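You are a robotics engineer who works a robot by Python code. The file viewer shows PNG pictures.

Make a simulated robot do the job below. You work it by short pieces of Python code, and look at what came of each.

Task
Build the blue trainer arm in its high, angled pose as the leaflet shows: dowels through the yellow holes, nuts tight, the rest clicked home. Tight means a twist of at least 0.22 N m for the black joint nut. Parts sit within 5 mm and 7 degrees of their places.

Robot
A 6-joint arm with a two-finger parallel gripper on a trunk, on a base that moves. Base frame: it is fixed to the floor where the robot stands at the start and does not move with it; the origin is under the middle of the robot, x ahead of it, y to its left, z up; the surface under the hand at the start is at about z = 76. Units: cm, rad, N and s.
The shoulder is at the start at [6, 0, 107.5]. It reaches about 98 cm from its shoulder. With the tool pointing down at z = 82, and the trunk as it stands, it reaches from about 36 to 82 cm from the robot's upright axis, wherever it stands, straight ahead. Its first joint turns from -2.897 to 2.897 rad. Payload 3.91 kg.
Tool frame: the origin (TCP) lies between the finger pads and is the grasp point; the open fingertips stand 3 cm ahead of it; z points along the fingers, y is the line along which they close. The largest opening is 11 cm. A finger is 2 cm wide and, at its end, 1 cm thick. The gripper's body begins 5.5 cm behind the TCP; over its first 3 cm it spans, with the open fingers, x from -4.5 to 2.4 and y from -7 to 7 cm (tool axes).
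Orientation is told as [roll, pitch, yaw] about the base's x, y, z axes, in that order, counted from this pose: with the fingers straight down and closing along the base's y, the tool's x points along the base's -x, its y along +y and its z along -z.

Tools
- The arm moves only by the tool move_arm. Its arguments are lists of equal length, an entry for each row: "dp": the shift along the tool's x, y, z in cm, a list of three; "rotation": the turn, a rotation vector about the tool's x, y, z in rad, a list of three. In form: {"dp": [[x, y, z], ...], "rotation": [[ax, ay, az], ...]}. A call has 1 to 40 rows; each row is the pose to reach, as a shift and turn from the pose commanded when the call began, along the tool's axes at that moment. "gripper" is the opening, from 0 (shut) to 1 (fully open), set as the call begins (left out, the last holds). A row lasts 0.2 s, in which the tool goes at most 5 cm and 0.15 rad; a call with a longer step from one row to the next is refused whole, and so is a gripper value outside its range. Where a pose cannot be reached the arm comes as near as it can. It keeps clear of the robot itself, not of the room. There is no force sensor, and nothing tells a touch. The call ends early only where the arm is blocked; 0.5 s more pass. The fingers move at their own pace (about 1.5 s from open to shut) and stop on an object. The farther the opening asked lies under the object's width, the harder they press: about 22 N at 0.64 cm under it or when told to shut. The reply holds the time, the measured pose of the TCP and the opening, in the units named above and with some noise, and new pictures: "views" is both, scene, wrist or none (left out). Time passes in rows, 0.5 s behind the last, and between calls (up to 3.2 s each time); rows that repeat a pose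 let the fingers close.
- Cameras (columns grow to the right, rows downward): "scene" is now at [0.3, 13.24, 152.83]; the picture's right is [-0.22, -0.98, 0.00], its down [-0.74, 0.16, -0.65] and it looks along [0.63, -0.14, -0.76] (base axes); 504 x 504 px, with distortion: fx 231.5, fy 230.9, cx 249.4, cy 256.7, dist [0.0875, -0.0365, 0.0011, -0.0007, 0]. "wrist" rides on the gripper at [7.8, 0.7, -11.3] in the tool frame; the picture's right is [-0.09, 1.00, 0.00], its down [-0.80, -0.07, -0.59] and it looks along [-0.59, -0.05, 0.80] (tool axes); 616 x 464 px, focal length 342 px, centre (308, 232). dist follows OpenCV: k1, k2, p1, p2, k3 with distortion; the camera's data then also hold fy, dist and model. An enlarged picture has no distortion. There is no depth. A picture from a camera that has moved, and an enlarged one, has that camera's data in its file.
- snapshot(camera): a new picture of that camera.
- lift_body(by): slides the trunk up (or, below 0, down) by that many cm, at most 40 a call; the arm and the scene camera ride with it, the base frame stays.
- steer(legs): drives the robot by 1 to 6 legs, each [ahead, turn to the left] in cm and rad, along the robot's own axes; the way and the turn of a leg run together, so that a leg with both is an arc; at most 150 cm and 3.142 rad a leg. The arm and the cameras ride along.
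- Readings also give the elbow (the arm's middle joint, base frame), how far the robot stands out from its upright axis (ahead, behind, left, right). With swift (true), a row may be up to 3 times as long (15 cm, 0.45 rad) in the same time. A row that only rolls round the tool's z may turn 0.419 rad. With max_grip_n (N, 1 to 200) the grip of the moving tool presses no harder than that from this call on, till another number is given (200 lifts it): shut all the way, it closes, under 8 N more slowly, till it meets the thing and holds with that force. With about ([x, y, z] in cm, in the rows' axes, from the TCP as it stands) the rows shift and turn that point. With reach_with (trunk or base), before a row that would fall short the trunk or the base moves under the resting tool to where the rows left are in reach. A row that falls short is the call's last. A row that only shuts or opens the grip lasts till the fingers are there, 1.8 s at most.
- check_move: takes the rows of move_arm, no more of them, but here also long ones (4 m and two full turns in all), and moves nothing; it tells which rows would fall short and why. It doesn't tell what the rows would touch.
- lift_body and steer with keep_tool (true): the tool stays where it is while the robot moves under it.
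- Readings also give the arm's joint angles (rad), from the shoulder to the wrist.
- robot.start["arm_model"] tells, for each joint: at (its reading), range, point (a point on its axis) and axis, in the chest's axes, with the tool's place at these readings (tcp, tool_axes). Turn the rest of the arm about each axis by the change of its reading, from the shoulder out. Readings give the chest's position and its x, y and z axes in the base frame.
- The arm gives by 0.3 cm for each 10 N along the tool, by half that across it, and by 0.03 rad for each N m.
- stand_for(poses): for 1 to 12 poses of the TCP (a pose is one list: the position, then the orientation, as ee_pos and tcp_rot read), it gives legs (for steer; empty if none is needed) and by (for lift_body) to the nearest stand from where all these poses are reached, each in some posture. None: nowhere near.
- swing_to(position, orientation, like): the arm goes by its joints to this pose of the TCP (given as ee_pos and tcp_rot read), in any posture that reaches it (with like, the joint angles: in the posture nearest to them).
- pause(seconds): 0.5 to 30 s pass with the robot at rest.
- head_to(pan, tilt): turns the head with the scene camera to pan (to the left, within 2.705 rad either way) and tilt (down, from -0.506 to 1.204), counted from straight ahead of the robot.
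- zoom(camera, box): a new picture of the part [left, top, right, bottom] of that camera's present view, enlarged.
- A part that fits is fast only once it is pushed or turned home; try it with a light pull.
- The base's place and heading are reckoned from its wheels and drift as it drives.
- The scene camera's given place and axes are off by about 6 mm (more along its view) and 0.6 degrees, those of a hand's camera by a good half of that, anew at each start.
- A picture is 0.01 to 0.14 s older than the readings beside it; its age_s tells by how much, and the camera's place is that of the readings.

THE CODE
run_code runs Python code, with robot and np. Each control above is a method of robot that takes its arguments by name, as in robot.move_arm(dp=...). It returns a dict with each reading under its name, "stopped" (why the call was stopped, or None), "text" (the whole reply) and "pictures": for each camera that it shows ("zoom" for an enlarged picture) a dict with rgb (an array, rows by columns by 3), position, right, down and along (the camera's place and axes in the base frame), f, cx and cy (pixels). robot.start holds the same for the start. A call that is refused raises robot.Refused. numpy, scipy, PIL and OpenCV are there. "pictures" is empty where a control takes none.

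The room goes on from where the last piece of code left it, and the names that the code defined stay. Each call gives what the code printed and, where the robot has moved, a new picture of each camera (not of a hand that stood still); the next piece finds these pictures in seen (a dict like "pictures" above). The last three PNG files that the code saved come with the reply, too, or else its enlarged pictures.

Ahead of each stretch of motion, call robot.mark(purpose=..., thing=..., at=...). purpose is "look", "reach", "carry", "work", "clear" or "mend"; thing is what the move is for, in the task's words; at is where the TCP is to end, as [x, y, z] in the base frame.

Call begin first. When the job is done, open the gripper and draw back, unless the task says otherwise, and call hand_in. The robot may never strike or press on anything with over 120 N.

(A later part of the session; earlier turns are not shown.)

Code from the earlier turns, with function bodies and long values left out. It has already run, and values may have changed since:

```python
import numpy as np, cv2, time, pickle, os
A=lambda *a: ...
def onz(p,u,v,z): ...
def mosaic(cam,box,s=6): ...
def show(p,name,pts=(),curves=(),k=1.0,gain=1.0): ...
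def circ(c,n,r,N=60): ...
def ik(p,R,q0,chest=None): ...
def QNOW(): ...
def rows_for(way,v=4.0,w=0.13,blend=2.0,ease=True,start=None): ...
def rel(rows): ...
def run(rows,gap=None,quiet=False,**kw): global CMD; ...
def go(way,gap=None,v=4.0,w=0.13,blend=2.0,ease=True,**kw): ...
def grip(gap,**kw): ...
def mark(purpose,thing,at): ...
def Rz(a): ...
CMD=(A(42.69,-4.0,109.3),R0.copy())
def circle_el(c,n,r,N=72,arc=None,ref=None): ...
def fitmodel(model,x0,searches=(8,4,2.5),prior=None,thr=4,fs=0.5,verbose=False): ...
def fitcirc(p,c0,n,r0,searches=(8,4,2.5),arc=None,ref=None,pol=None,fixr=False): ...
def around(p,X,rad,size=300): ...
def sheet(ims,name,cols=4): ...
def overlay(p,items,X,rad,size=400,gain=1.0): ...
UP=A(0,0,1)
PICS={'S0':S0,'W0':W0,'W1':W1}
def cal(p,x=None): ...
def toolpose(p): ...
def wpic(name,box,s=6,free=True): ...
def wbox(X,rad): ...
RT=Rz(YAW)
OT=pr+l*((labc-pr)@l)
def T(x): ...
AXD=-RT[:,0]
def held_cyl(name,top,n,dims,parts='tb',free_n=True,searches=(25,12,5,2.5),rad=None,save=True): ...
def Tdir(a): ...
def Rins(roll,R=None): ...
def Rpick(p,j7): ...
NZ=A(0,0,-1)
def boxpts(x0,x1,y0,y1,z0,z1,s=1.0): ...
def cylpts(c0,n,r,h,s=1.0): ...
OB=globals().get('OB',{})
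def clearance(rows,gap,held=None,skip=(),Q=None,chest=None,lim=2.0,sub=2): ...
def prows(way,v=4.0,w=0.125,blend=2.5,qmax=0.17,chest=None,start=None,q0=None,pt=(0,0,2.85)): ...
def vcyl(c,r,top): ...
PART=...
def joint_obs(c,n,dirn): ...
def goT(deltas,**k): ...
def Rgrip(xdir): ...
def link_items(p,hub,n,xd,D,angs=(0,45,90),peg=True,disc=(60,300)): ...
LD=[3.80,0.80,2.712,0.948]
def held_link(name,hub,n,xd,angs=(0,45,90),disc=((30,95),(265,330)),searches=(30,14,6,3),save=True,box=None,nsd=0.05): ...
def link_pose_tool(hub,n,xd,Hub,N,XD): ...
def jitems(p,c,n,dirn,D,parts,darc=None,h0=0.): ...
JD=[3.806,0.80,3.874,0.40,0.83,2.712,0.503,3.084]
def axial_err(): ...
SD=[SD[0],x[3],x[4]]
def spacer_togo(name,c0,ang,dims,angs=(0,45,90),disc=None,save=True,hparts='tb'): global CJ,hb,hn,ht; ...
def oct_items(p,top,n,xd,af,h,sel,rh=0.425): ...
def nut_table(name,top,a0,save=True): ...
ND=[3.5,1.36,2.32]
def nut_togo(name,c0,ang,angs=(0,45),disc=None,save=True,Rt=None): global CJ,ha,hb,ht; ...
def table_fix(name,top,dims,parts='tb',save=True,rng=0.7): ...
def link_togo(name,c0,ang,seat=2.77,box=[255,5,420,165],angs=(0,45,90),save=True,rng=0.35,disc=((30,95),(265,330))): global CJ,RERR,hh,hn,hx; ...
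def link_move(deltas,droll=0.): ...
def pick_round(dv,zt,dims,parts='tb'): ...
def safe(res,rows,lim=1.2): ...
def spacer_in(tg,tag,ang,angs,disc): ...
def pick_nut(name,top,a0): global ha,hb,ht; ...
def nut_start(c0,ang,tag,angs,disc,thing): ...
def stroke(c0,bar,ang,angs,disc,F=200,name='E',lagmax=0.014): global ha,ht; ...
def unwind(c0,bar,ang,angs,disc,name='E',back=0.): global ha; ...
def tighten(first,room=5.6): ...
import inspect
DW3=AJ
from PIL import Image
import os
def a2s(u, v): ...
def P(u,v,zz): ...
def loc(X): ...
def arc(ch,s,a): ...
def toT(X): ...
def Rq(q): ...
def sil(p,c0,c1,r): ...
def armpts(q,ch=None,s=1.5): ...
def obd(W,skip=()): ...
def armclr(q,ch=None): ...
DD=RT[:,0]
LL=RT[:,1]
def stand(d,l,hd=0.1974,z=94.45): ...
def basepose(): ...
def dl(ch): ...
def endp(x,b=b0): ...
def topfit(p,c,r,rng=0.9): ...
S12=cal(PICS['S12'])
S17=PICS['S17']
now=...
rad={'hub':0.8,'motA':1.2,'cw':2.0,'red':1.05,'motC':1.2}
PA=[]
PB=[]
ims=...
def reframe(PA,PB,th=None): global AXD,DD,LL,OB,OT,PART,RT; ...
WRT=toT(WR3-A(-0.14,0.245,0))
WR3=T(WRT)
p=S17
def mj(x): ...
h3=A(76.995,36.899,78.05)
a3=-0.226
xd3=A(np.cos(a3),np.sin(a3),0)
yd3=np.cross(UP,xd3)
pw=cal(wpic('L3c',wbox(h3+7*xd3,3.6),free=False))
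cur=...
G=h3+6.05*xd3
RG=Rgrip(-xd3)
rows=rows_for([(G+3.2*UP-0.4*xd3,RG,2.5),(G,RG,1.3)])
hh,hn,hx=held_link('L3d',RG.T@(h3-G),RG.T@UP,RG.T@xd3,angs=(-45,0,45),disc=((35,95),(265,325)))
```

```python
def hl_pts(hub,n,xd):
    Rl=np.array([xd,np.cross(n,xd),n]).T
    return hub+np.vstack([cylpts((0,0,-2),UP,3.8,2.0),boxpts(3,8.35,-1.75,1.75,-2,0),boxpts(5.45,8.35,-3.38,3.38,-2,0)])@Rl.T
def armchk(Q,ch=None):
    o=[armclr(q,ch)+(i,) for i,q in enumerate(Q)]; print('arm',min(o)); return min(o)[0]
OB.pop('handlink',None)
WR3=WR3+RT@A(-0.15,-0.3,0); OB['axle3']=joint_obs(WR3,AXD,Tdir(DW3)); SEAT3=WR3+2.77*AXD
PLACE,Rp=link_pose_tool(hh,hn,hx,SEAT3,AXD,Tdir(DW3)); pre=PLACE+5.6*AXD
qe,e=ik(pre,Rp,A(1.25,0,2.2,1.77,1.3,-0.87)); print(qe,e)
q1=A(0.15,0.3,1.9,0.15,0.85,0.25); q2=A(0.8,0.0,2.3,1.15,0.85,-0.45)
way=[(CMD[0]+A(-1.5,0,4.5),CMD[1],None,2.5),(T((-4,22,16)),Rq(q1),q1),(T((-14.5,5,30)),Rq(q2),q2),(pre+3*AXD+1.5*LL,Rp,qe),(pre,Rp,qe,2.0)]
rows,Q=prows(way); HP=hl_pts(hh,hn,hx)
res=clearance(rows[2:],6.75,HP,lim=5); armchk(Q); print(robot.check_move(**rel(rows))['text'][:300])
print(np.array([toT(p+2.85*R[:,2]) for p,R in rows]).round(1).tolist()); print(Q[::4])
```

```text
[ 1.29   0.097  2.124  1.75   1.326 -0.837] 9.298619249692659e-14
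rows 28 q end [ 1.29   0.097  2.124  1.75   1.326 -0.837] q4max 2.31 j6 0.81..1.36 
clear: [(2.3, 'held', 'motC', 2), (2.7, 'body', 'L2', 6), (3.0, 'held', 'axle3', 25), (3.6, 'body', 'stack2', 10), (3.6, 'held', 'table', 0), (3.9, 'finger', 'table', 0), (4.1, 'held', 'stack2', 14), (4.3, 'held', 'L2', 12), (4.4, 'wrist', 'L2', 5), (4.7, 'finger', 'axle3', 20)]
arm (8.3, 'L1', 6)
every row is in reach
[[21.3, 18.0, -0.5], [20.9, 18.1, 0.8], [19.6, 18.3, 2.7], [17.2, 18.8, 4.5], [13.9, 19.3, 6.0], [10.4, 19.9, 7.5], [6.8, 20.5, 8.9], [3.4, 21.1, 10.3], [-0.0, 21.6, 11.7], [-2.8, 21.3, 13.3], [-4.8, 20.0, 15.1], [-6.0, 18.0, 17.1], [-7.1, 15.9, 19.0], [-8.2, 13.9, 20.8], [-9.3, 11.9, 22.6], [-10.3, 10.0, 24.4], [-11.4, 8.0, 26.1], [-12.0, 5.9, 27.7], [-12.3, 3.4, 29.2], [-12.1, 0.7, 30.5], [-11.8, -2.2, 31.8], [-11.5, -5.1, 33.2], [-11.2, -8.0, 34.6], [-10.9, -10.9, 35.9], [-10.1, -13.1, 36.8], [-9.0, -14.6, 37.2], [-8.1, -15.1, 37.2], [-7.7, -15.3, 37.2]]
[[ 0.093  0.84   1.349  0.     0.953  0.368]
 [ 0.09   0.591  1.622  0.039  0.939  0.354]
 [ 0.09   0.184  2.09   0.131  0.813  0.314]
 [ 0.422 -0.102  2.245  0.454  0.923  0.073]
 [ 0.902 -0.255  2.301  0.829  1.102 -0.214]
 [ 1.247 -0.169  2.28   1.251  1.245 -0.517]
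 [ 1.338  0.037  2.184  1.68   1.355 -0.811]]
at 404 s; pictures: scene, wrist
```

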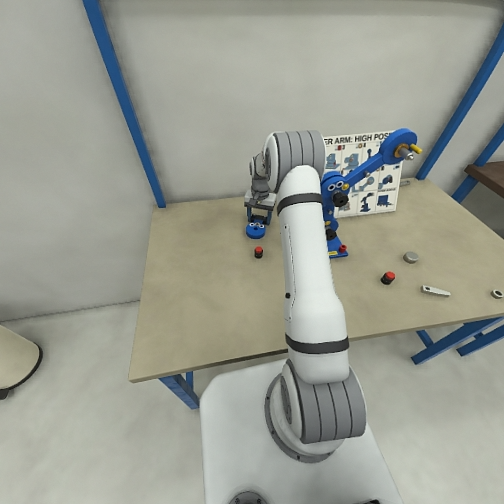

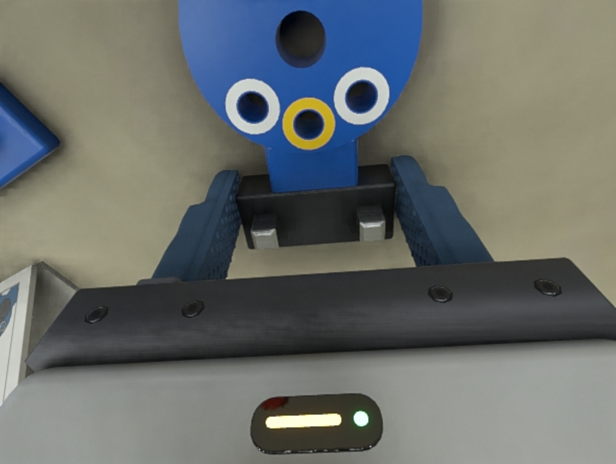

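```python
way=[(CMD[0]+A(-1.0,0.3,5.5),CMD[1],None,2.5),(T((-4.5,23.5,16.5)),Rq(q1),q1),(T((-15,5,30)),Rq(q2),q2),(pre+3*AXD+1.5*LL,Rp,qe),(pre,Rp,qe,2.0)]
rows,Q=prows(way); res=clearance(rows[3:],6.75,HP,lim=4); armchk(Q)
mark('carry','hand link',PLACE); run(rows)
HANGS=(-45,0,45); HDISC=((35,95),(265,325))
tg=link_togo('M1',WR3,DW3,angs=HANGS,disc=HDISC,rng=0.5); print(tg,RERR)
```

```text
rows 28 q end [ 1.29   0.097  2.124  1.75   1.326 -0.837] q4max 2.31 j6 0.82..1.36 
clear: [(3.0, 'held', 'axle3', 24), (3.4, 'held', 'motC', 1), (4.0, 'body', 'L2', 5)]
arm (9.4, 'L1', 6)
t 410.2 pos [58.07, -3.65, 114.49] err(tool) [-0.073 -0.085 -0.108] rot [-0.004 -0.001  0.004] gap 6.75 q [ 1.293  0.096  2.126  1.751  1.332 -0.834] 
M1 tool-cmd [ 0.16  -0.143 -0.098] [-2.195 -1.977  2.736]
stub [ 0.335 -0.12 ] 0.29 1.0
held [ 6.077 -0.036  1.134] 0.82 to go [5.683 0.194 0.036] n [-1.     0.005  0.011] roll err -0.0076
[5.683 0.194 0.036] -0.007643683220506237
at 410 s; pictures: scene, wrist, z1.png
```

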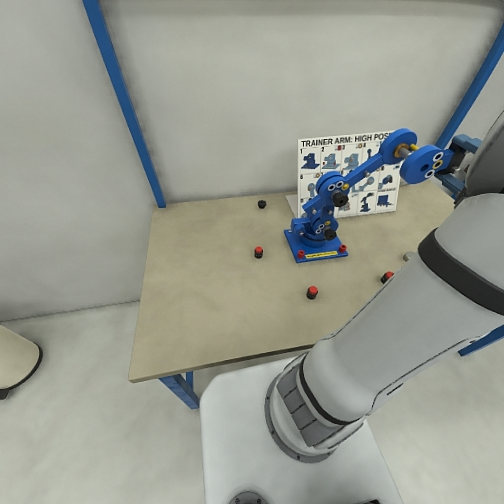

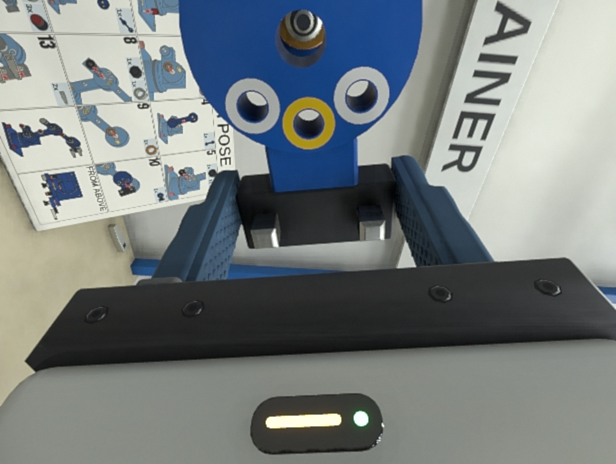

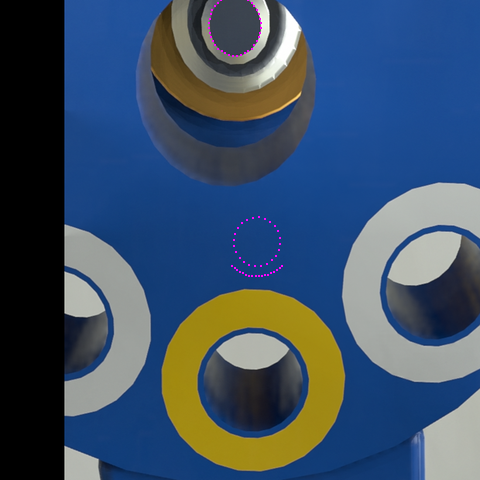

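```python
WR3=CJ.copy()
link_move([A(0.25*(tg[0]-3.65),0.6*tg[1],0.6*tg[2]),A(0.6*(tg[0]-3.65),tg[1],tg[2]),A(0.88*(tg[0]-3.65),tg[1],tg[2]),A(tg[0]-3.65,tg[1],tg[2])],droll=0.0)
tg=link_togo('M2',WR3,DW3,angs=HANGS,disc=HDISC); print(tg,RERR)
Sz=cal(mosaic('scene',[375,115,459,199],s=6)); 
hubw=CMD[0]+CMD[1]@hh
show(Sz,'a.png',curves=[circ(CJ,AXD,3.806),circ(hubw,AXD,3.8),circ(hubw,AXD,0.8),circ(CJ+0.775*AXD,AXD,1.51)],k=1.6)
```

```text
M2 tool-cmd [ 0.088 -0.048  0.057] [-3.15  -0.789  3.736]
stub [0.05  0.075] 0.33 1.0
held [ 6.076 -0.035  1.134] 0.81 to go [ 3.5    0.098 -0.038] n [-1.     0.003  0.011] roll err -0.0087
[ 3.5    0.098 -0.038] -0.008745925434661572
at 411 s; pictures: scene, wrist, z1.png, a.png
```

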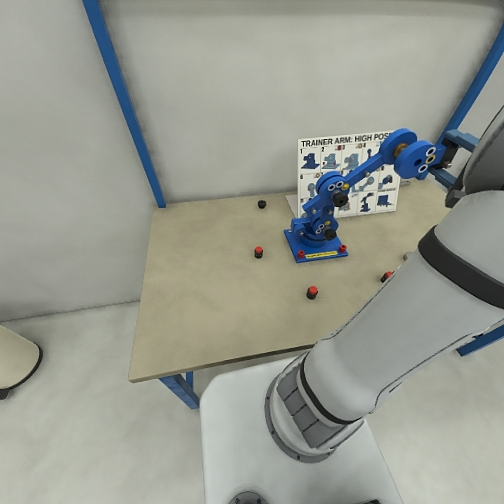

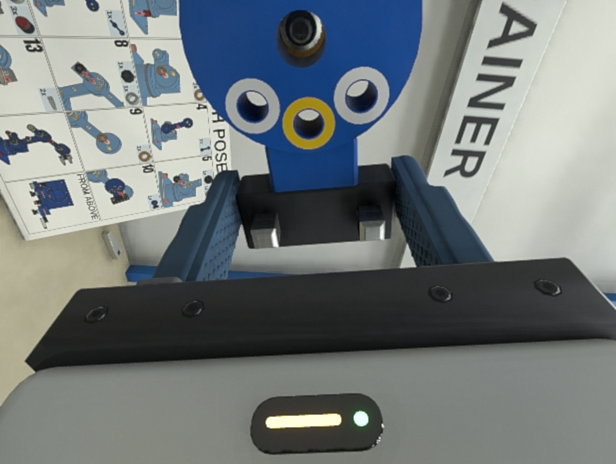

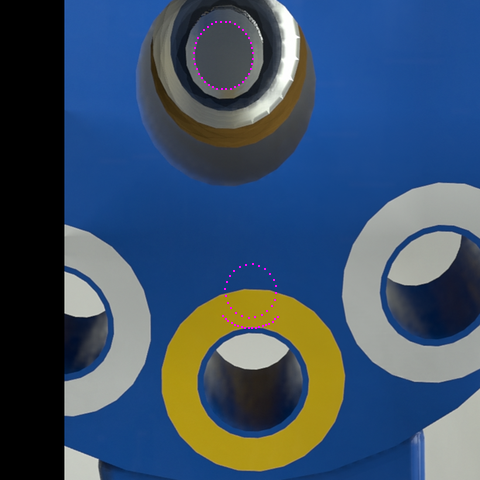

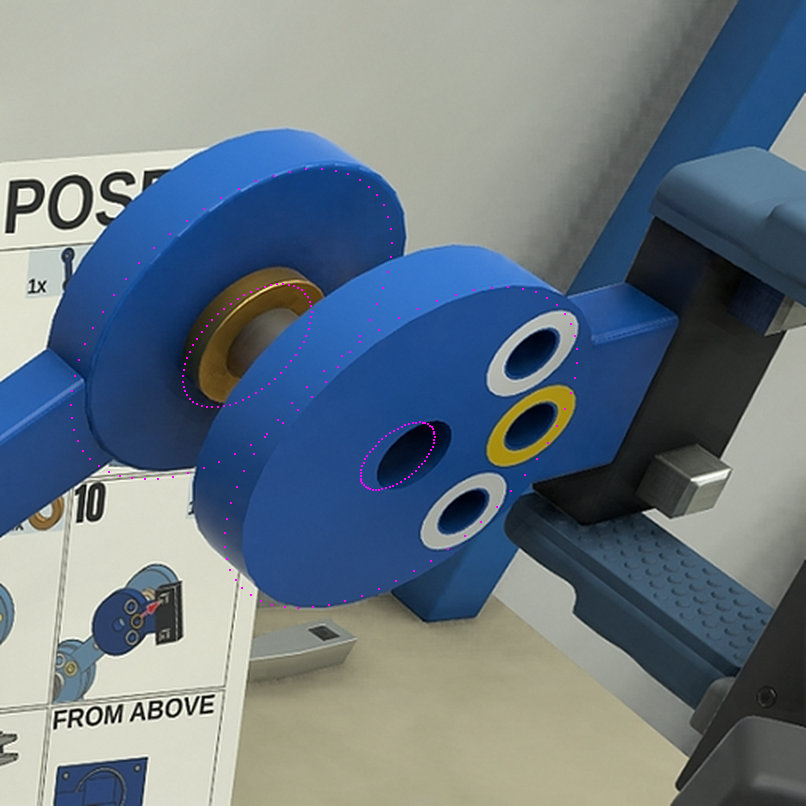

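```python
WR3=CJ.copy()
link_move([A(0.15,tg[1],tg[2]),A(0.5,tg[1],tg[2]),A(0.9,tg[1],tg[2])])
tg=link_togo('M3',WR3,DW3,angs=HANGS,disc=HDISC); print(tg,RERR); axial_err()
```

```text
M3 tool-cmd [-0.048 -0.164 -0.259] [-3.825 -0.009  5.405]
stub [-0.168 -0.014] 0.36 1.0
held [ 6.079 -0.034  1.128] 0.81 to go [ 2.926 -0.018  0.065] n [-1.     0.002  0.012] roll err -0.0110
[ 2.926 -0.018  0.065] -0.011023068056107421
 short by 0.26 / 0.22
at 412 s; pictures: scene, wrist, z1.png
```

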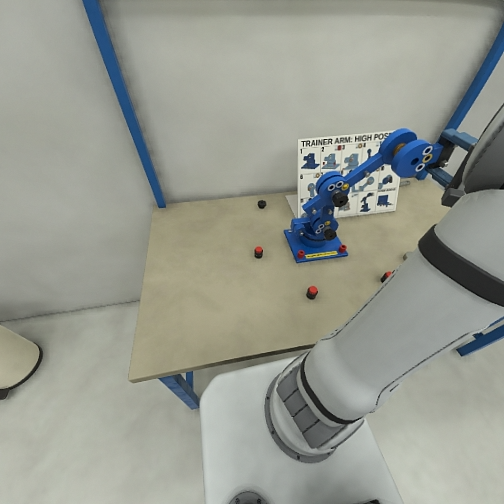

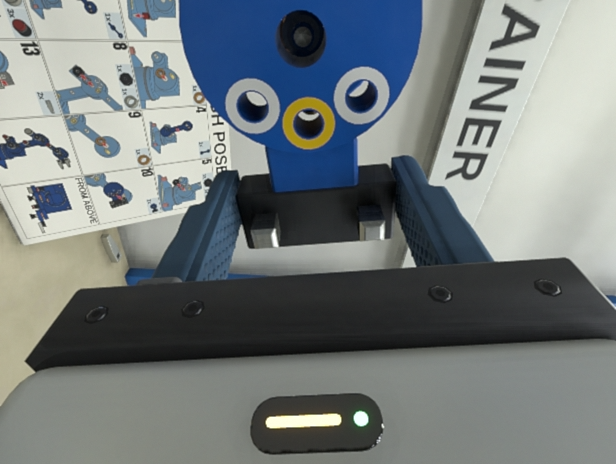

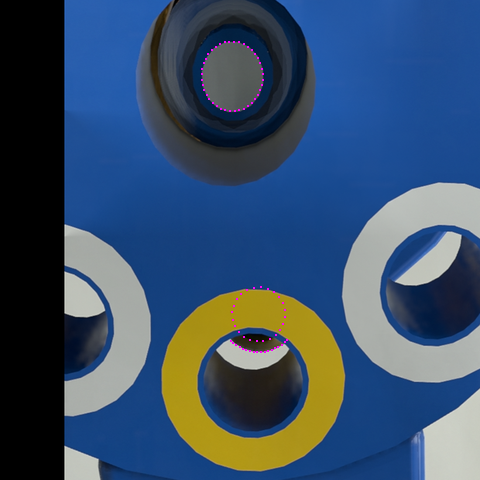

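```python
link_move([A(0.15,0,0.05),A(0.5,0,0.05),A(0.9,0,0.05)])
tg=link_togo('M4',WR3,DW3,angs=HANGS,disc=HDISC); print(tg,RERR); axial_err()
```

```text
M4 tool-cmd [ 0.038 -0.101 -0.105] [-2.149 -3.253  4.216]
stub [-0.061  0.007] 0.38 1.0
held [ 6.077 -0.032  1.13 ] 0.8 to go [1.852 0.004 0.002] n [-1.     0.006  0.015] roll err -0.0103
[1.852 0.004 0.002] -0.010261337666941817
 short by 0.11 / 0.00
at 413 s; pictures: scene, wrist, z1.png
```

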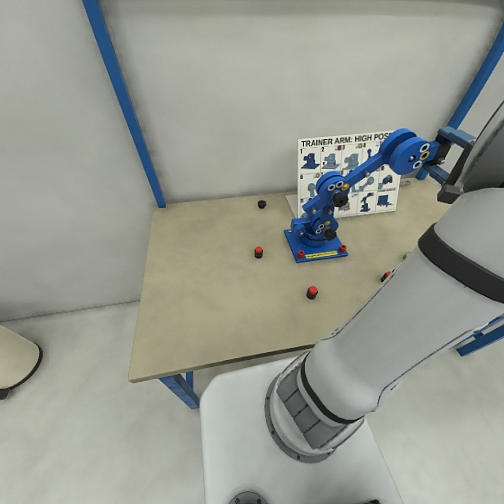

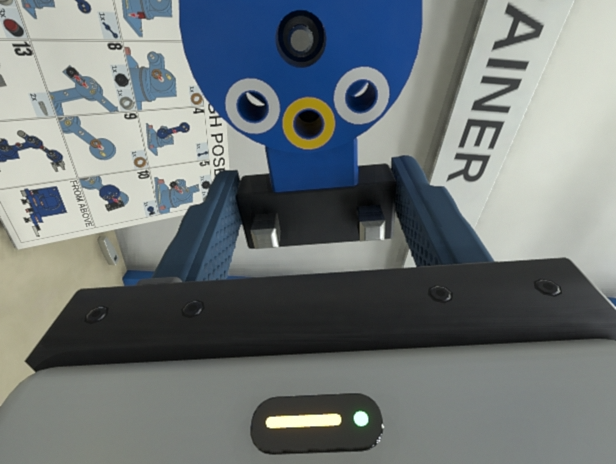

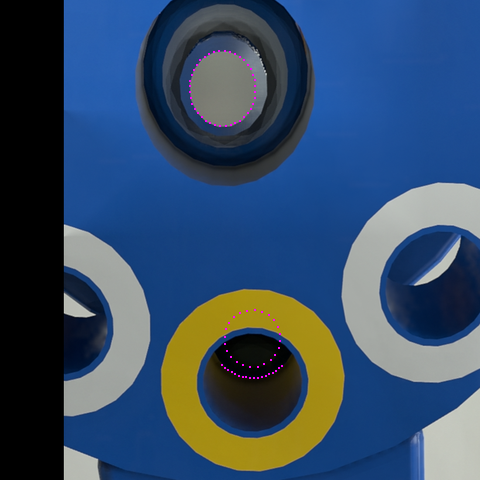

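```python
mark('work','hand link',CMD[0]-1.95*AXD)
link_move([A(x,0,0) for x in (0.25,0.7,1.15,1.55,1.82,1.95)])
tg=link_togo('M5',WR3,DW3,angs=HANGS,disc=HDISC); print(tg,RERR); axial_err()
Sz=cal(mosaic('scene',[365,110,449,194],s=6)); show(Sz,'a.png',k=1.6)
```

```text
M5 tool-cmd [-0.039 -0.169 -0.115] [-5.041 -3.537  2.563]
stub [-0.13  -0.058] 0.51 1.0
held [ 6.08  -0.031  1.127] 0.85 to go [-0.088  0.024 -0.008] n [-1.     0.007  0.012] roll err -0.0090
[-0.088  0.024 -0.008] -0.008957938412793354
 short by 0.12 / 0.13
at 414 s; pictures: scene, wrist, z1.png, a.png
```

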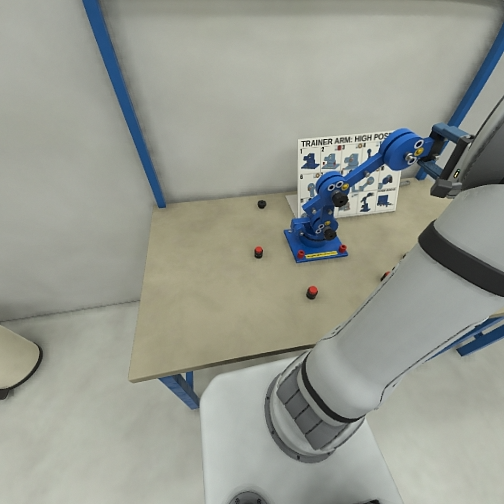

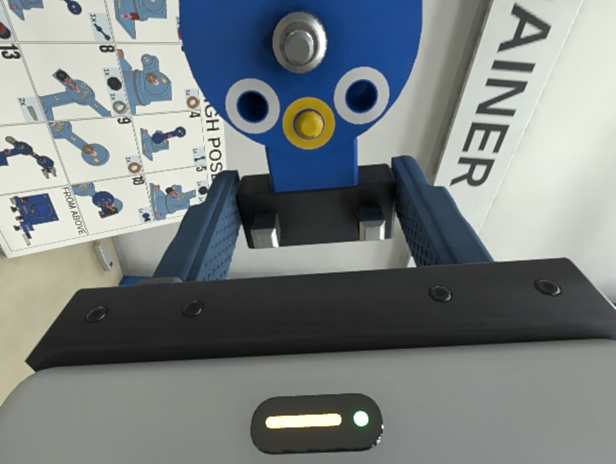

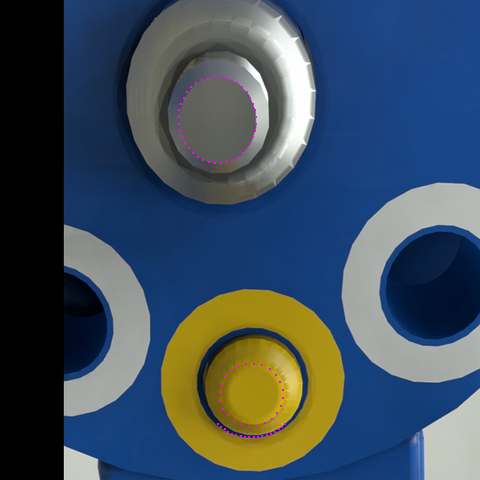

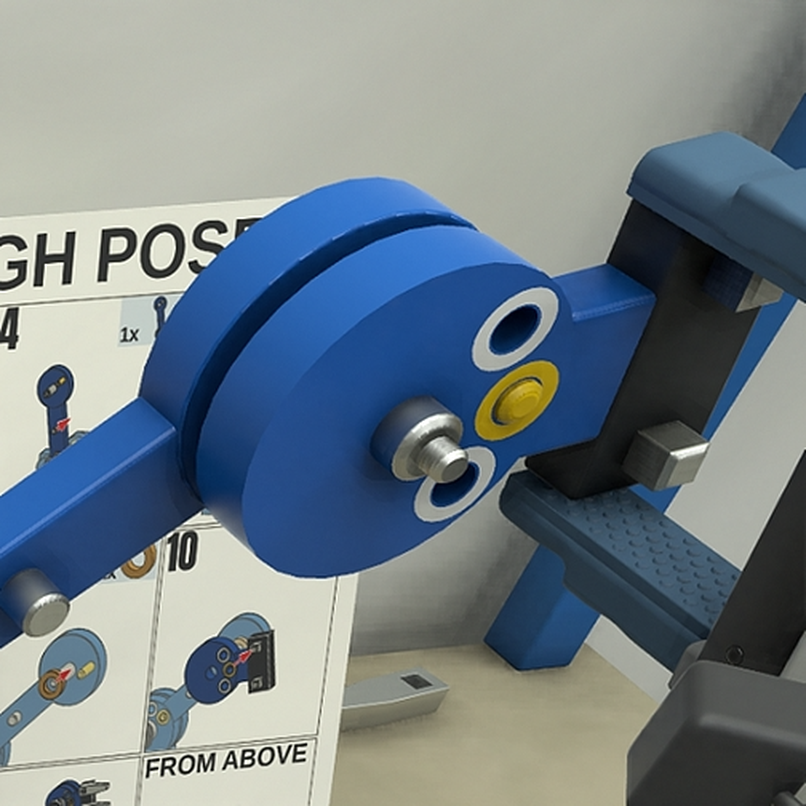

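```python
hubw=CMD[0]+CMD[1]@hh
def mm(x):
    c=hubw+RT@A(0,x[0],x[1]); it=link_items(Sz,c,AXD,Tdir(x[2]),LD,(-45,0),False,((60,300),))[1:]
    return it+[(Sz,circle_el(c+x[3]*AXD,AXD,0.32,N=30)),(Sz,circle_el(c-x[4]*AXD,AXD,3.806,N=100,arc=(-70,60),ref=UP+0.3*LL))]
x,inf=fitmodel(mm,[-0.3,0,DW3,1.95,2.77],(14,6,3,2)); print(x,inf['rms'],inf['inl'],inf['sd'])
overlay(Sz,mm(x),hubw,4.6,700).save('a.png'); print(JD)
```

```text
[-0.495 -0.12  -1.4    1.98   2.76 ] 0.44 0.96 [0.007 0.008 0.004 0.021 0.015]
[3.806, 0.8, 3.874, 0.4, 0.83, 2.712, 0.503, 3.084]
at 414 s; pictures: a.png
```

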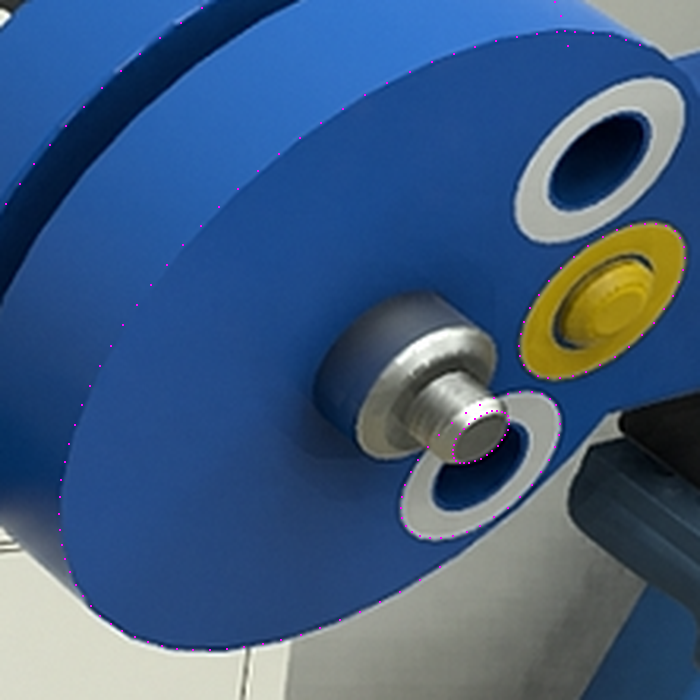

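```python
tp=toolpose(PICS['M5']); SEAT3=CJ+2.77*AXD; DW3=-1.398
print(SEAT3,tp[0]+tp[1]@hh,CMD[0]+CMD[1]@hh)
Rl=np.array([Tdir(DW3),np.cross(AXD,Tdir(DW3)),AXD]).T
OB['hand']=[('c',SEAT3-2*AXD,AXD,3.8,2.0),('b',SEAT3+Rl@A(4.5,0,-1),Rl,A(1.2,1.75,1)),('b',SEAT3+Rl@A(6.9,0,-1),Rl,A(1.45,3.38,1))]+[('b',SEAT3+Rl@A(6.9,s*2.25,0.65),Rl,A(0.5,0.5,0.65)) for s in (1,-1)]
OB['axle3']=joint_obs(SEAT3-2.77*AXD,AXD,Tdir(DW3))
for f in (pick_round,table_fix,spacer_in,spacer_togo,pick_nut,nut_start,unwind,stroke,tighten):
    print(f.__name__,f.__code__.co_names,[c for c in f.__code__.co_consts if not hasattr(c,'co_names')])
print(PART['spC'],SD)
import json
for f in sorted([f for f in os.listdir('pics') if f.endswith('scene.json')],key=lambda s:int(s.split('_')[0]))[-9:]:
    j=json.load(open('pics/'+f)); print(f,{k:j[k] for k in list(j)[:3]})
```

```text
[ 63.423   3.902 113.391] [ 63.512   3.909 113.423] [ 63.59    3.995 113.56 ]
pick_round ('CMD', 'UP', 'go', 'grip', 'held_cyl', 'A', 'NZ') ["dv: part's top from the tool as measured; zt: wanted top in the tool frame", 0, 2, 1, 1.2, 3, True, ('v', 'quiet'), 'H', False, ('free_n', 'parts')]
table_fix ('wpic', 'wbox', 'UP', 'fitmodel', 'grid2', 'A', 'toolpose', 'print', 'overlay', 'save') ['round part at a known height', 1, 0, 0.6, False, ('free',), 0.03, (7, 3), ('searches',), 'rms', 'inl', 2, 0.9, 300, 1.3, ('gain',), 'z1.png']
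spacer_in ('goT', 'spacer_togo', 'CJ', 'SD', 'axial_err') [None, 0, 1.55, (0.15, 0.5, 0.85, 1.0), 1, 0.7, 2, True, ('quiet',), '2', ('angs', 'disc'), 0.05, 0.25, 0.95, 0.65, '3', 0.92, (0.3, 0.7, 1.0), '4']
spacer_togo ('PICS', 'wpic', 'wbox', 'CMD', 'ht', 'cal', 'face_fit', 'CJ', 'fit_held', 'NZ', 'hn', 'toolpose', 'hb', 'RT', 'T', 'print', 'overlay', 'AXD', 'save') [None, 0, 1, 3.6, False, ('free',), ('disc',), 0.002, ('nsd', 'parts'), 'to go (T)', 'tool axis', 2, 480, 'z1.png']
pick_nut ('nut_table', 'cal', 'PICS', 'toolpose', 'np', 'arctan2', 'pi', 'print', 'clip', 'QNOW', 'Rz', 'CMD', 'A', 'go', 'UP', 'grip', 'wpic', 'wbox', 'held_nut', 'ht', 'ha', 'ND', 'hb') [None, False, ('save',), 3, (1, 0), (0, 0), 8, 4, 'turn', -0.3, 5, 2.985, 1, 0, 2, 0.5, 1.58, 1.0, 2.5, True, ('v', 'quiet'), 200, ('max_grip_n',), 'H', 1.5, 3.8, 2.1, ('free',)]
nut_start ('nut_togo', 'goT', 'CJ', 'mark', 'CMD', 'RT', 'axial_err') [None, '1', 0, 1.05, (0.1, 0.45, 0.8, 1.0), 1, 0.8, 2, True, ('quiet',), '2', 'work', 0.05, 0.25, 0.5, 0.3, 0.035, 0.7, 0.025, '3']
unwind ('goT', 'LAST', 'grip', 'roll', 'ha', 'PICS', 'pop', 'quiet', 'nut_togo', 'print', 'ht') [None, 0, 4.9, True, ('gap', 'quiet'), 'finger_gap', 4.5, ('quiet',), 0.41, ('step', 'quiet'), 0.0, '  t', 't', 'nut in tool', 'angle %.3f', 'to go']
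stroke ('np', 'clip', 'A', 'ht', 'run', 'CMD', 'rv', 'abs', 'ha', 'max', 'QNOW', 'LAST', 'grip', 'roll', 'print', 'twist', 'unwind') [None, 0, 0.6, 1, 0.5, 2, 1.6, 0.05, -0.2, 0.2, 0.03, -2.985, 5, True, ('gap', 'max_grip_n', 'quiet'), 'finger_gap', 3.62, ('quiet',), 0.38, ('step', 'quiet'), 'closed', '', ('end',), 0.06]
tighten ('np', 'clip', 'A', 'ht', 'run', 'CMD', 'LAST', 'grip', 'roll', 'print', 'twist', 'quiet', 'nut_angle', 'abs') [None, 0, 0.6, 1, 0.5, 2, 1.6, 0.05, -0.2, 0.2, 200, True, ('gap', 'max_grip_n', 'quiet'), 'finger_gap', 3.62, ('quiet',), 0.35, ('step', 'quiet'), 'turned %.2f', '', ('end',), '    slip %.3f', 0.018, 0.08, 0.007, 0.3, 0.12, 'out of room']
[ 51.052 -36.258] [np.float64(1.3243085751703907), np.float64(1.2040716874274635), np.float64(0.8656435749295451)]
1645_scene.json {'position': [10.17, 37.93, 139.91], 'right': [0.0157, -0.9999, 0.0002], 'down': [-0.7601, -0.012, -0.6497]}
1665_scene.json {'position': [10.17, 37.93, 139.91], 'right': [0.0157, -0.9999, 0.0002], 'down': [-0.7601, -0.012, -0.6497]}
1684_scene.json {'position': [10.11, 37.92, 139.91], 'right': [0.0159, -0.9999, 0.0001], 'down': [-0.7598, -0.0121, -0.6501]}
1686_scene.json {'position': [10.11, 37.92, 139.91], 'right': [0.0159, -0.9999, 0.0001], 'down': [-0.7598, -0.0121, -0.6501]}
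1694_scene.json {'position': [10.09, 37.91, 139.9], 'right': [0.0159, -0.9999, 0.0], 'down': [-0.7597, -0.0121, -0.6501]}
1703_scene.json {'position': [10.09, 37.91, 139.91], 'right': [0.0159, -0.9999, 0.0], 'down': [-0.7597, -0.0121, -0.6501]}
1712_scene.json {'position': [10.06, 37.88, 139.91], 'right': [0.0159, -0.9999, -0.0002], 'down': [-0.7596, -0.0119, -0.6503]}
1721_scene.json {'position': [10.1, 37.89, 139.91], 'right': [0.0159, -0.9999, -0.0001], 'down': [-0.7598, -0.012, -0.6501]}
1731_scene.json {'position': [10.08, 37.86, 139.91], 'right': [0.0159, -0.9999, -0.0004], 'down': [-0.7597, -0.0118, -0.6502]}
at 414 s; pictures: none, as the robot has not moved
```

```python
j=json.load(open('pics/1645_scene.json')); pj=dict(j); pj['cam']='scene'; pj['rgb']=np.array(Image.open('pics/1645_scene.png'))[...,:3]
pj['position']=A(j['position']); pj=cal(pj); print({k:v for k,v in j.items()})
reg=pj['rgb'][283:304,486:504].astype(float).sum(2); 
from scipy import ndimage
v_,u_=np.unravel_index(np.argmin(ndimage.gaussian_filter(reg,1.0)),reg.shape); SP=onz(pj,486+u_+0.5,283+v_+0.5,77.22); print(SP, onz(pj,497.5,293.5,77.22))
Image.fromarray(pj['rgb'][273:314,464:504]).resize((400,410),Image.LANCZOS).save('a.png')
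```

```text
{'position': [10.17, 37.93, 139.91], 'right': [0.0157, -0.9999, 0.0002], 'down': [-0.7601, -0.012, -0.6497], 'along': [0.6496, 0.0101, -0.7602], 'f': 231.5, 'cx': 249.4, 'cy': 256.7, 'fy': 230.9, 'dist': [0.0875, -0.0365, 0.0011, -0.0007, 0], 'model': 'radial', 'age_s': 0.026}
[ 51.349 -36.11   77.22 ] [ 50.99  -35.883  77.22 ]
at 414 s; pictures: a.png
```

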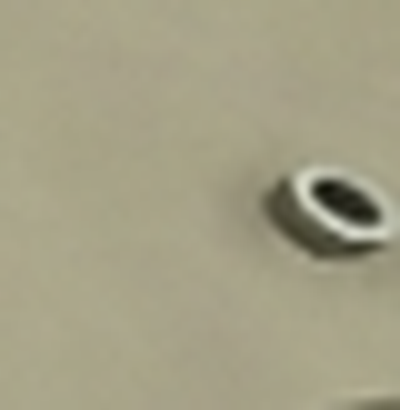

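```python
SP=A(51.1,-36.22,77.22); OB['spC']=[vcyl(SP,1.35,77.25)]
Hv=SP+A(0,0,6.4); RH=Rpick(Hv,-0.85); qh,e=ik(Hv,RH,A(1.3,0.9,1.2,0,1.0,-0.85)); print(qh,e)
st=(CMD[0]+0.1*AXD,CMD[1])
qm=0.45*QNOW()+0.55*qh
way=[(st[0]+6*AXD,CMD[1],None,2.5),(T((-14.5,-33,24)),Rq(qm),qm),(Hv+4*UP+A(0,1.5,0),RH,qh),(Hv,RH,qh,2.0)]
rows,Q=prows(way,start=st); res=clearance(rows[3:],8.3,Q=None,lim=4); armchk(Q)
if safe(res,rows):
    mark('clear','hand link',st[0]+6*AXD); goT([(-0.1,0,0)],gap=8.3,quiet=True)
    mark('reach','third spacer',Hv); run(rows)
    y,dv=table_fix('W80',SP,SD); print(y,dv)
```

```text
[ 1.328  0.954  1.008 -0.     1.18  -0.85 ] 2.8652343312133986e-13
rows 22 q end [ 1.328  0.954  1.008 -0.     1.18  -0.85 ] q4max 2.11 j6 1.18..1.36 
clear: [(2.3, 'finger', 'hand', 0)]
arm (16.5, 'axle3', 0)
t 420.0 pos [50.99, -36.28, 83.65] err(tool) [ 0.092 -0.085 -0.03 ] rot [-0.001 -0.003  0.002] gap 8.31 q [ 1.33   0.955  1.002  0.003  1.185 -0.852] 
W80 tool-cmd [ 0.08  -0.166 -0.07 ] [-0.737 -3.888  1.226]
W80 [ 51.05  -36.387  77.22 ] 0.67 0.76
[ 51.05  -36.387  77.22 ] [ 0.067 -0.025 -6.47 ]
at 420 s; pictures: scene, wrist, z1.png
```

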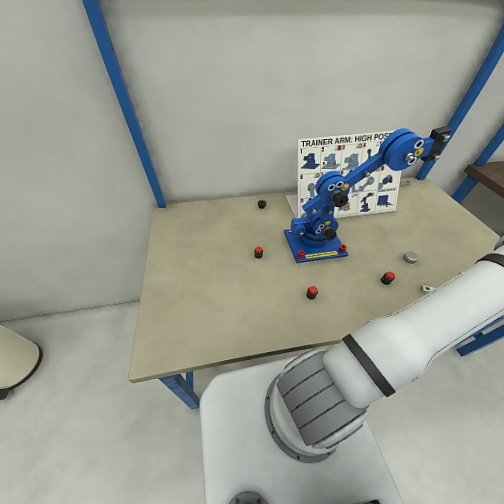

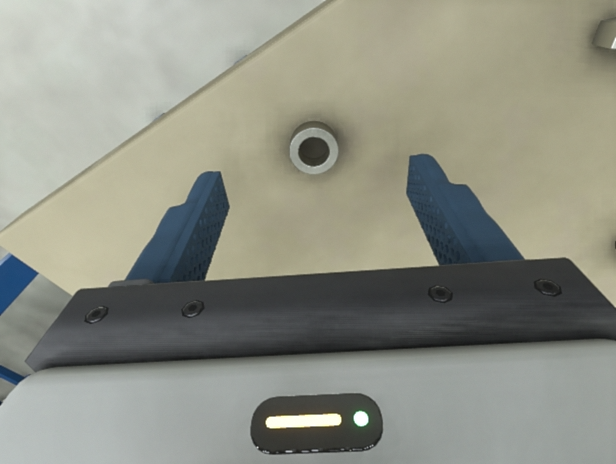

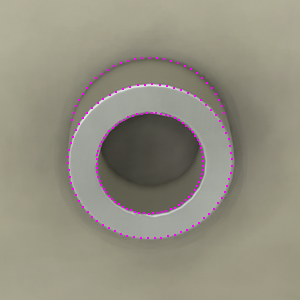

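```python
def pick_round2(dv,zt,dims,gap,parts='tb',**kw):
    tgt=CMD[0]+dv+zt*UP
    go([(tgt+1.2*UP,CMD[1],2.2),(tgt,CMD[1],1.2)],gap=gap,quiet=True); grip(0.0,**kw)
    return held_cyl('H',A(0,0,zt),NZ,dims,free_n=False,parts=parts)
PICS.pop('H',None)
mark('reach','third spacer',CMD[0]+dv+2.12*UP); out=pick_round2(dv,2.12,SD,4.6); print(out)
```

```text
t 422.3 pos [51.1, -36.37, 79.12] err(tool) [ 0.035 -0.137  0.15 ] rot [-0.001 -0.003  0.002] gap 2.56 q [ 1.33   1.004  1.031  0.003  1.107 -0.853] 
H tool-cmd [ 0.222 -0.18   0.172] [-2.944 -3.828  1.055]
H top [0.008 0.008 1.802] n [-0. -0. -1.] 0.77 0.75
(array([0.008, 0.008, 1.802]), array([-0., -0., -1.]))
at 422 s; pictures: scene, wrist, z1.png
```

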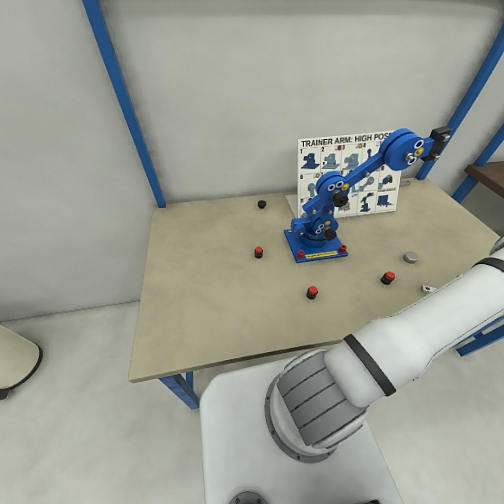

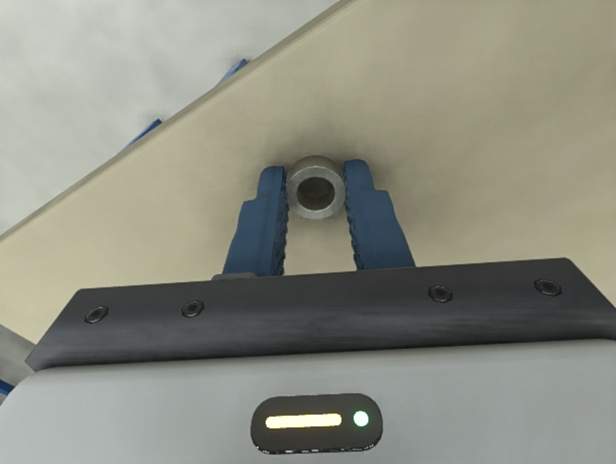

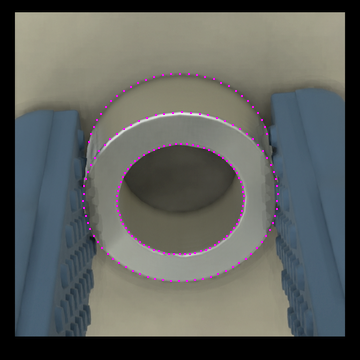

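```python
ht=out[0]; hb=ht+A(0,0,SD[1]); OB.pop('spC',None)
Ri=Rins(DW3+np.pi); PLACE=SEAT3-Ri@hb; pre=PLACE+3.8*AXD
qe,e=ik(pre,Ri,A(1.25,0,2.2,1.77,1.3,-0.87)); qm=0.5*QNOW()+0.5*qe
way=[(CMD[0]+4*UP+A(0,0.8,0),CMD[1],None,2.5),(T((-14.5,-30,23)),Rq(qm),qm),(pre+3*AXD-1.5*LL-0.8*UP,Ri,qe),(pre,Ri,qe,2.0)]
rows,Q=prows(way); res=clearance(rows[2:],2.56,cylpts(ht,UP,1.33,1.2),lim=4); armchk(Q)
SDISC=((95,265),)
if safe(res,rows):
    mark('carry','third spacer',PLACE); run(rows)
    try: tg=spacer_togo('O1',SEAT3,DW3,SD,angs=(),disc=SDISC); print(tg)
    except Exception as e: print('err',repr(e))
```

```text
rows 21 q end [ 1.235 -0.025  2.309  1.818  1.295 -0.921] q4max 2.31 j6 1.11..1.36 
clear: [(2.0, 'held', 'axle3', 18), (2.1, 'finger', 'axle3', 18), (3.8, 'held', 'hand', 18), (4.0, 'finger', 'hand', 18)]
arm (20.3, 'table', 0)
t 426.8 pos [56.5, 2.31, 113.42] err(tool) [-0.166  0.007 -0.296] rot [ 0.001 -0.001  0.002] gap 2.56 q [ 1.243 -0.026  2.307  1.815  1.297 -0.913] 
O1 tool-cmd [-0.073  0.027 -0.154] [ 0.307 -4.971  4.518]
face [ 0.089  0.024  0.123 -1.398] 0.6 0.9 [0.029 0.005 0.004]
held [-0.016  0.026  1.835] [-0.     0.025 -1.   ] 0.7 0.66
to go (T) [4.01  0.131 0.091] tool axis [ 1.    -0.005  0.001]
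[4.01  0.131 0.091]
at 427 s; pictures: scene, wrist, z1.png
```

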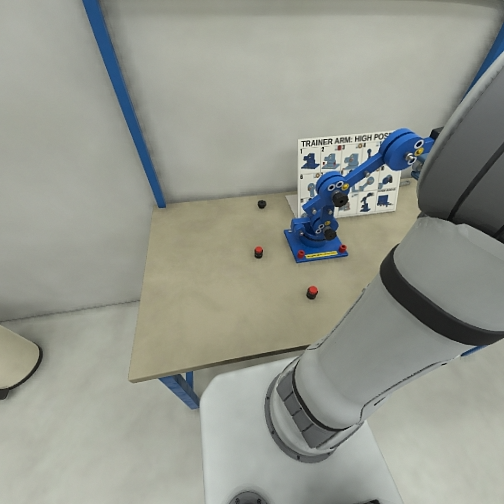

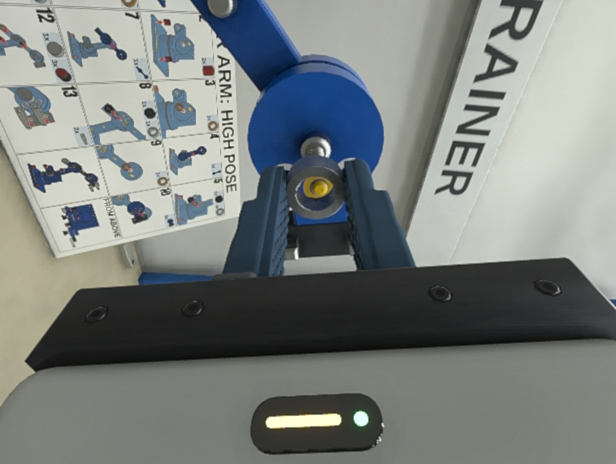

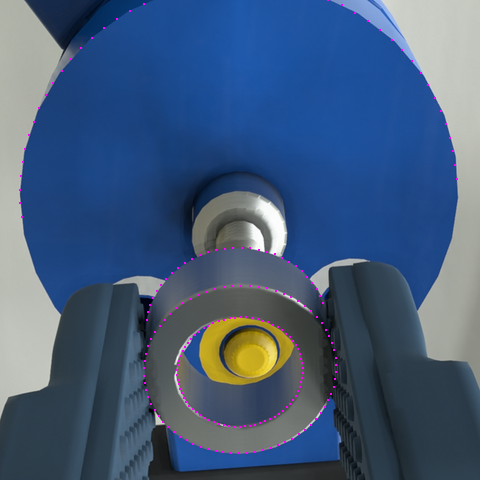

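```python
SDISC=((105,255),)
tg=spacer_in(tg,'O',DW3,(),SDISC); print(tg,CJ)
```

```text
O2 tool-cmd [ 0.152 -0.145 -0.016] [ 0.247 -3.536  3.462]
face [ 0.03   0.043 -0.089 -1.398] 0.26 0.7 [0.014 0.003 0.002]
held [-0.004  0.01   1.85 ] [ 0.025  0.    -1.   ] 0.76 0.61
to go (T) [ 1.428 -0.098  0.129] tool axis [ 1.    -0.004  0.   ]
O3 tool-cmd [ 0.058 -0.244 -0.054] [ 2.153 -4.955  3.361]
face [-0.092 -0.105 -0.084 -1.398] 0.2 0.7 [0.012 0.003 0.001]
held [-0.013  0.008  1.835] [ 0.001 -0.    -1.   ] 0.66 0.57
to go (T) [ 0.66  -0.043  0.052] tool axis [ 1.    -0.005 -0.001]
 short by 0.37 / 0.52
O4 tool-cmd [ 0.053 -0.151 -0.366] [ 1.551 -2.572  3.313]
face [ 0.07   0.086  0.046 -1.398] 0.19 0.7 [0.01  0.002 0.001]
held [-0.021  0.008  1.853] [ 0.007  0.    -1.   ] 0.67 0.6
to go (T) [0.115 0.039 0.003] tool axis [ 1.    -0.003 -0.001]
[0.115 0.039 0.003] [ 63.509   3.968 113.387]
at 430 s; pictures: scene, wrist, z1.png
```

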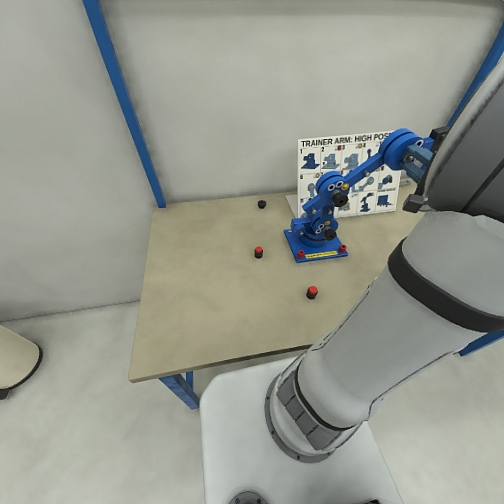

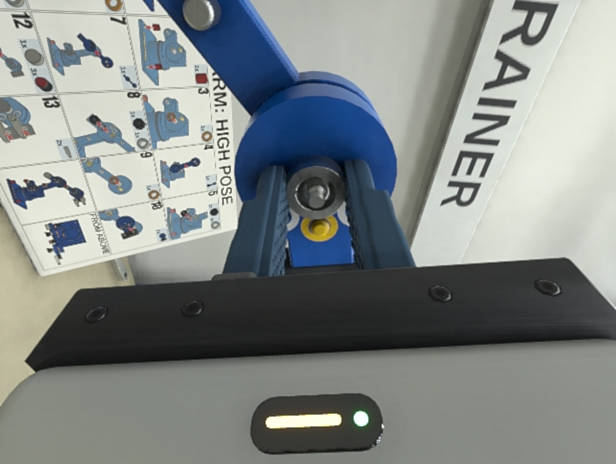

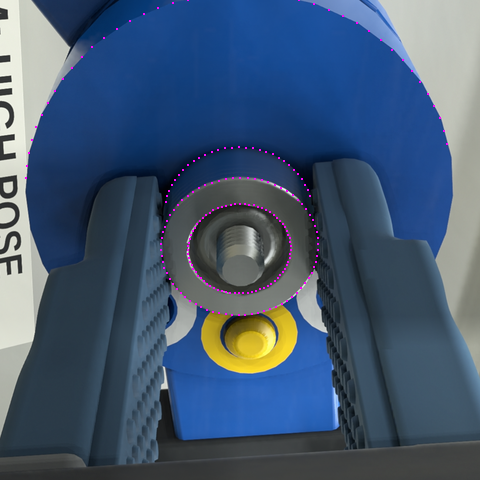

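```python
SEAT3=0.5*(SEAT3+CJ)
Sn=cal(mosaic('scene',[225,165,309,249],s=6)); PICS['S18']=Sn
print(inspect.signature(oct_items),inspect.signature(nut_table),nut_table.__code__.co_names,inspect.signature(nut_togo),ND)
c=A(*PART['nutC'],78.45); 
cc,rr,inf=fitcirc(Sn,c,UP,0.36,searches=(8,4,2),fixr=True); print(c,cc,inf['rms'],inf['inl'])
show(around(Sn,cc,2.8,500),'a.png',curves=[circ(cc,UP,0.36),np.array([cc+1.75/np.cos(np.pi/8)*A(np.cos(a),np.sin(a),0) for a in np.radians(13.2+22.5+45*np.arange(8))])],gain=1.8)
NUT=cc.copy()
Hv=NUT+A(0,0,5.2); 
for j7 in (-1.2,-2.0):
    RH=Rpick(Hv,j7); qh,e=ik(Hv,RH,A(0.1,1.2,0.6,0,1.3,j7)); print(qh,e,armclr(qh),'yaw',np.degrees(np.arctan2(RH[1,0],RH[0,0]))%45); qg,e=ik(NUT+1.58*UP,RH,qh); print(qg,e,armclr(qg))
```

```text
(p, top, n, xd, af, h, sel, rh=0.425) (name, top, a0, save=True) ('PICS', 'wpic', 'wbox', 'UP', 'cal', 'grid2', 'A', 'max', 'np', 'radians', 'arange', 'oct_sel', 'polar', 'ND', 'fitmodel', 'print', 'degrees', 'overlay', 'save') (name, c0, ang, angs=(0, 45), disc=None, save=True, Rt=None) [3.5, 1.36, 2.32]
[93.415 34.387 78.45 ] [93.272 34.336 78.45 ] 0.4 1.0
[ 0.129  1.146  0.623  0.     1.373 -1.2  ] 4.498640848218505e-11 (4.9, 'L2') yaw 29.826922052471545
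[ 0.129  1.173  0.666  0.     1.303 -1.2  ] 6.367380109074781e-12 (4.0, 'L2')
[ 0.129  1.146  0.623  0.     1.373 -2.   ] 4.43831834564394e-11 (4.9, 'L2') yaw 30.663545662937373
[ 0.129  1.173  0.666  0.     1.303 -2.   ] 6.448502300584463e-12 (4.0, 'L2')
at 430 s; pictures: a.png
```

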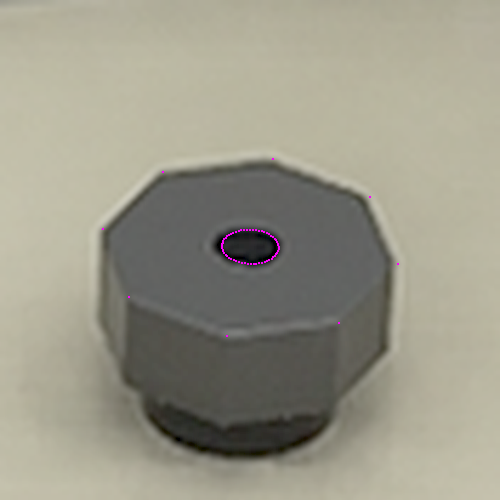

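```python
OB['stack3']=[('c',SEAT3,AXD,1.35,1.21)]; OB['nutC']=[vcyl(NUT,2.0,78.45)]
RH=Rgrip(A(np.cos(np.radians(193.2)),np.sin(np.radians(193.2)),0)); qh,e=ik(Hv,RH,A(0.1,1.2,0.6,0,1.3,-0.1)); print(qh,e)
st=(CMD[0]+0.3*AXD,CMD[1])
q1=A(0.15,0.3,1.9,0.15,0.85,-0.25); q2=A(0.8,0.0,2.3,1.15,0.85,-0.6)
way=[(st[0]+6.5*AXD,CMD[1],None,2.5),(T((-15,6,30)),Rq(q2),q2),(T((-2,24,17)),Rq(q1),q1),(T((22,19,9)),RH,A(0.05,0.9,1.1,0,1.1,-0.1)),(Hv,RH,qh,2.5)]
rows,Q=prows(way,start=st); res=clearance(rows[3:],5.5,lim=4); ac=armchk(Q)
if safe(res,rows) and ac>3:
    mark('clear','third spacer',st[0]+6.5*AXD); goT([(-0.3,0,0)],gap=4.4,quiet=True)
    mark('reach','third nut',Hv); run(rows,gap=5.5)
    print(nut_table('N3',NUT,np.radians(13.2)))
```

```text
[ 0.129  1.146  0.623  0.     1.373 -0.124] 4.445328457122973e-11
rows 33 q end [ 0.129  1.146  0.623  0.     1.373 -0.124] q4max 2.35 j6 0.84..1.37 
clear: [(2.5, 'finger', 'nutC', 29), (3.6, 'body', 'L2', 15)]
arm (4.9, 'L2', 32)
t 437.9 pos [93.22, 34.31, 83.56] err(tool) [ 0.057 -0.014  0.09 ] rot [ 0.002 -0.002  0.   ] gap 5.53 q [ 0.127  1.138  0.641 -0.002  1.363 -0.122] 
N3 tool-cmd [0.011 0.004 0.067] [ 1.887 -2.8    1.281]
N3 [93.193 34.294 78.466  0.244] 14.008621470589645 0.38 0.83
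[93.193 34.294 78.466  0.244]
at 438 s; pictures: scene, wrist, z1.png
```

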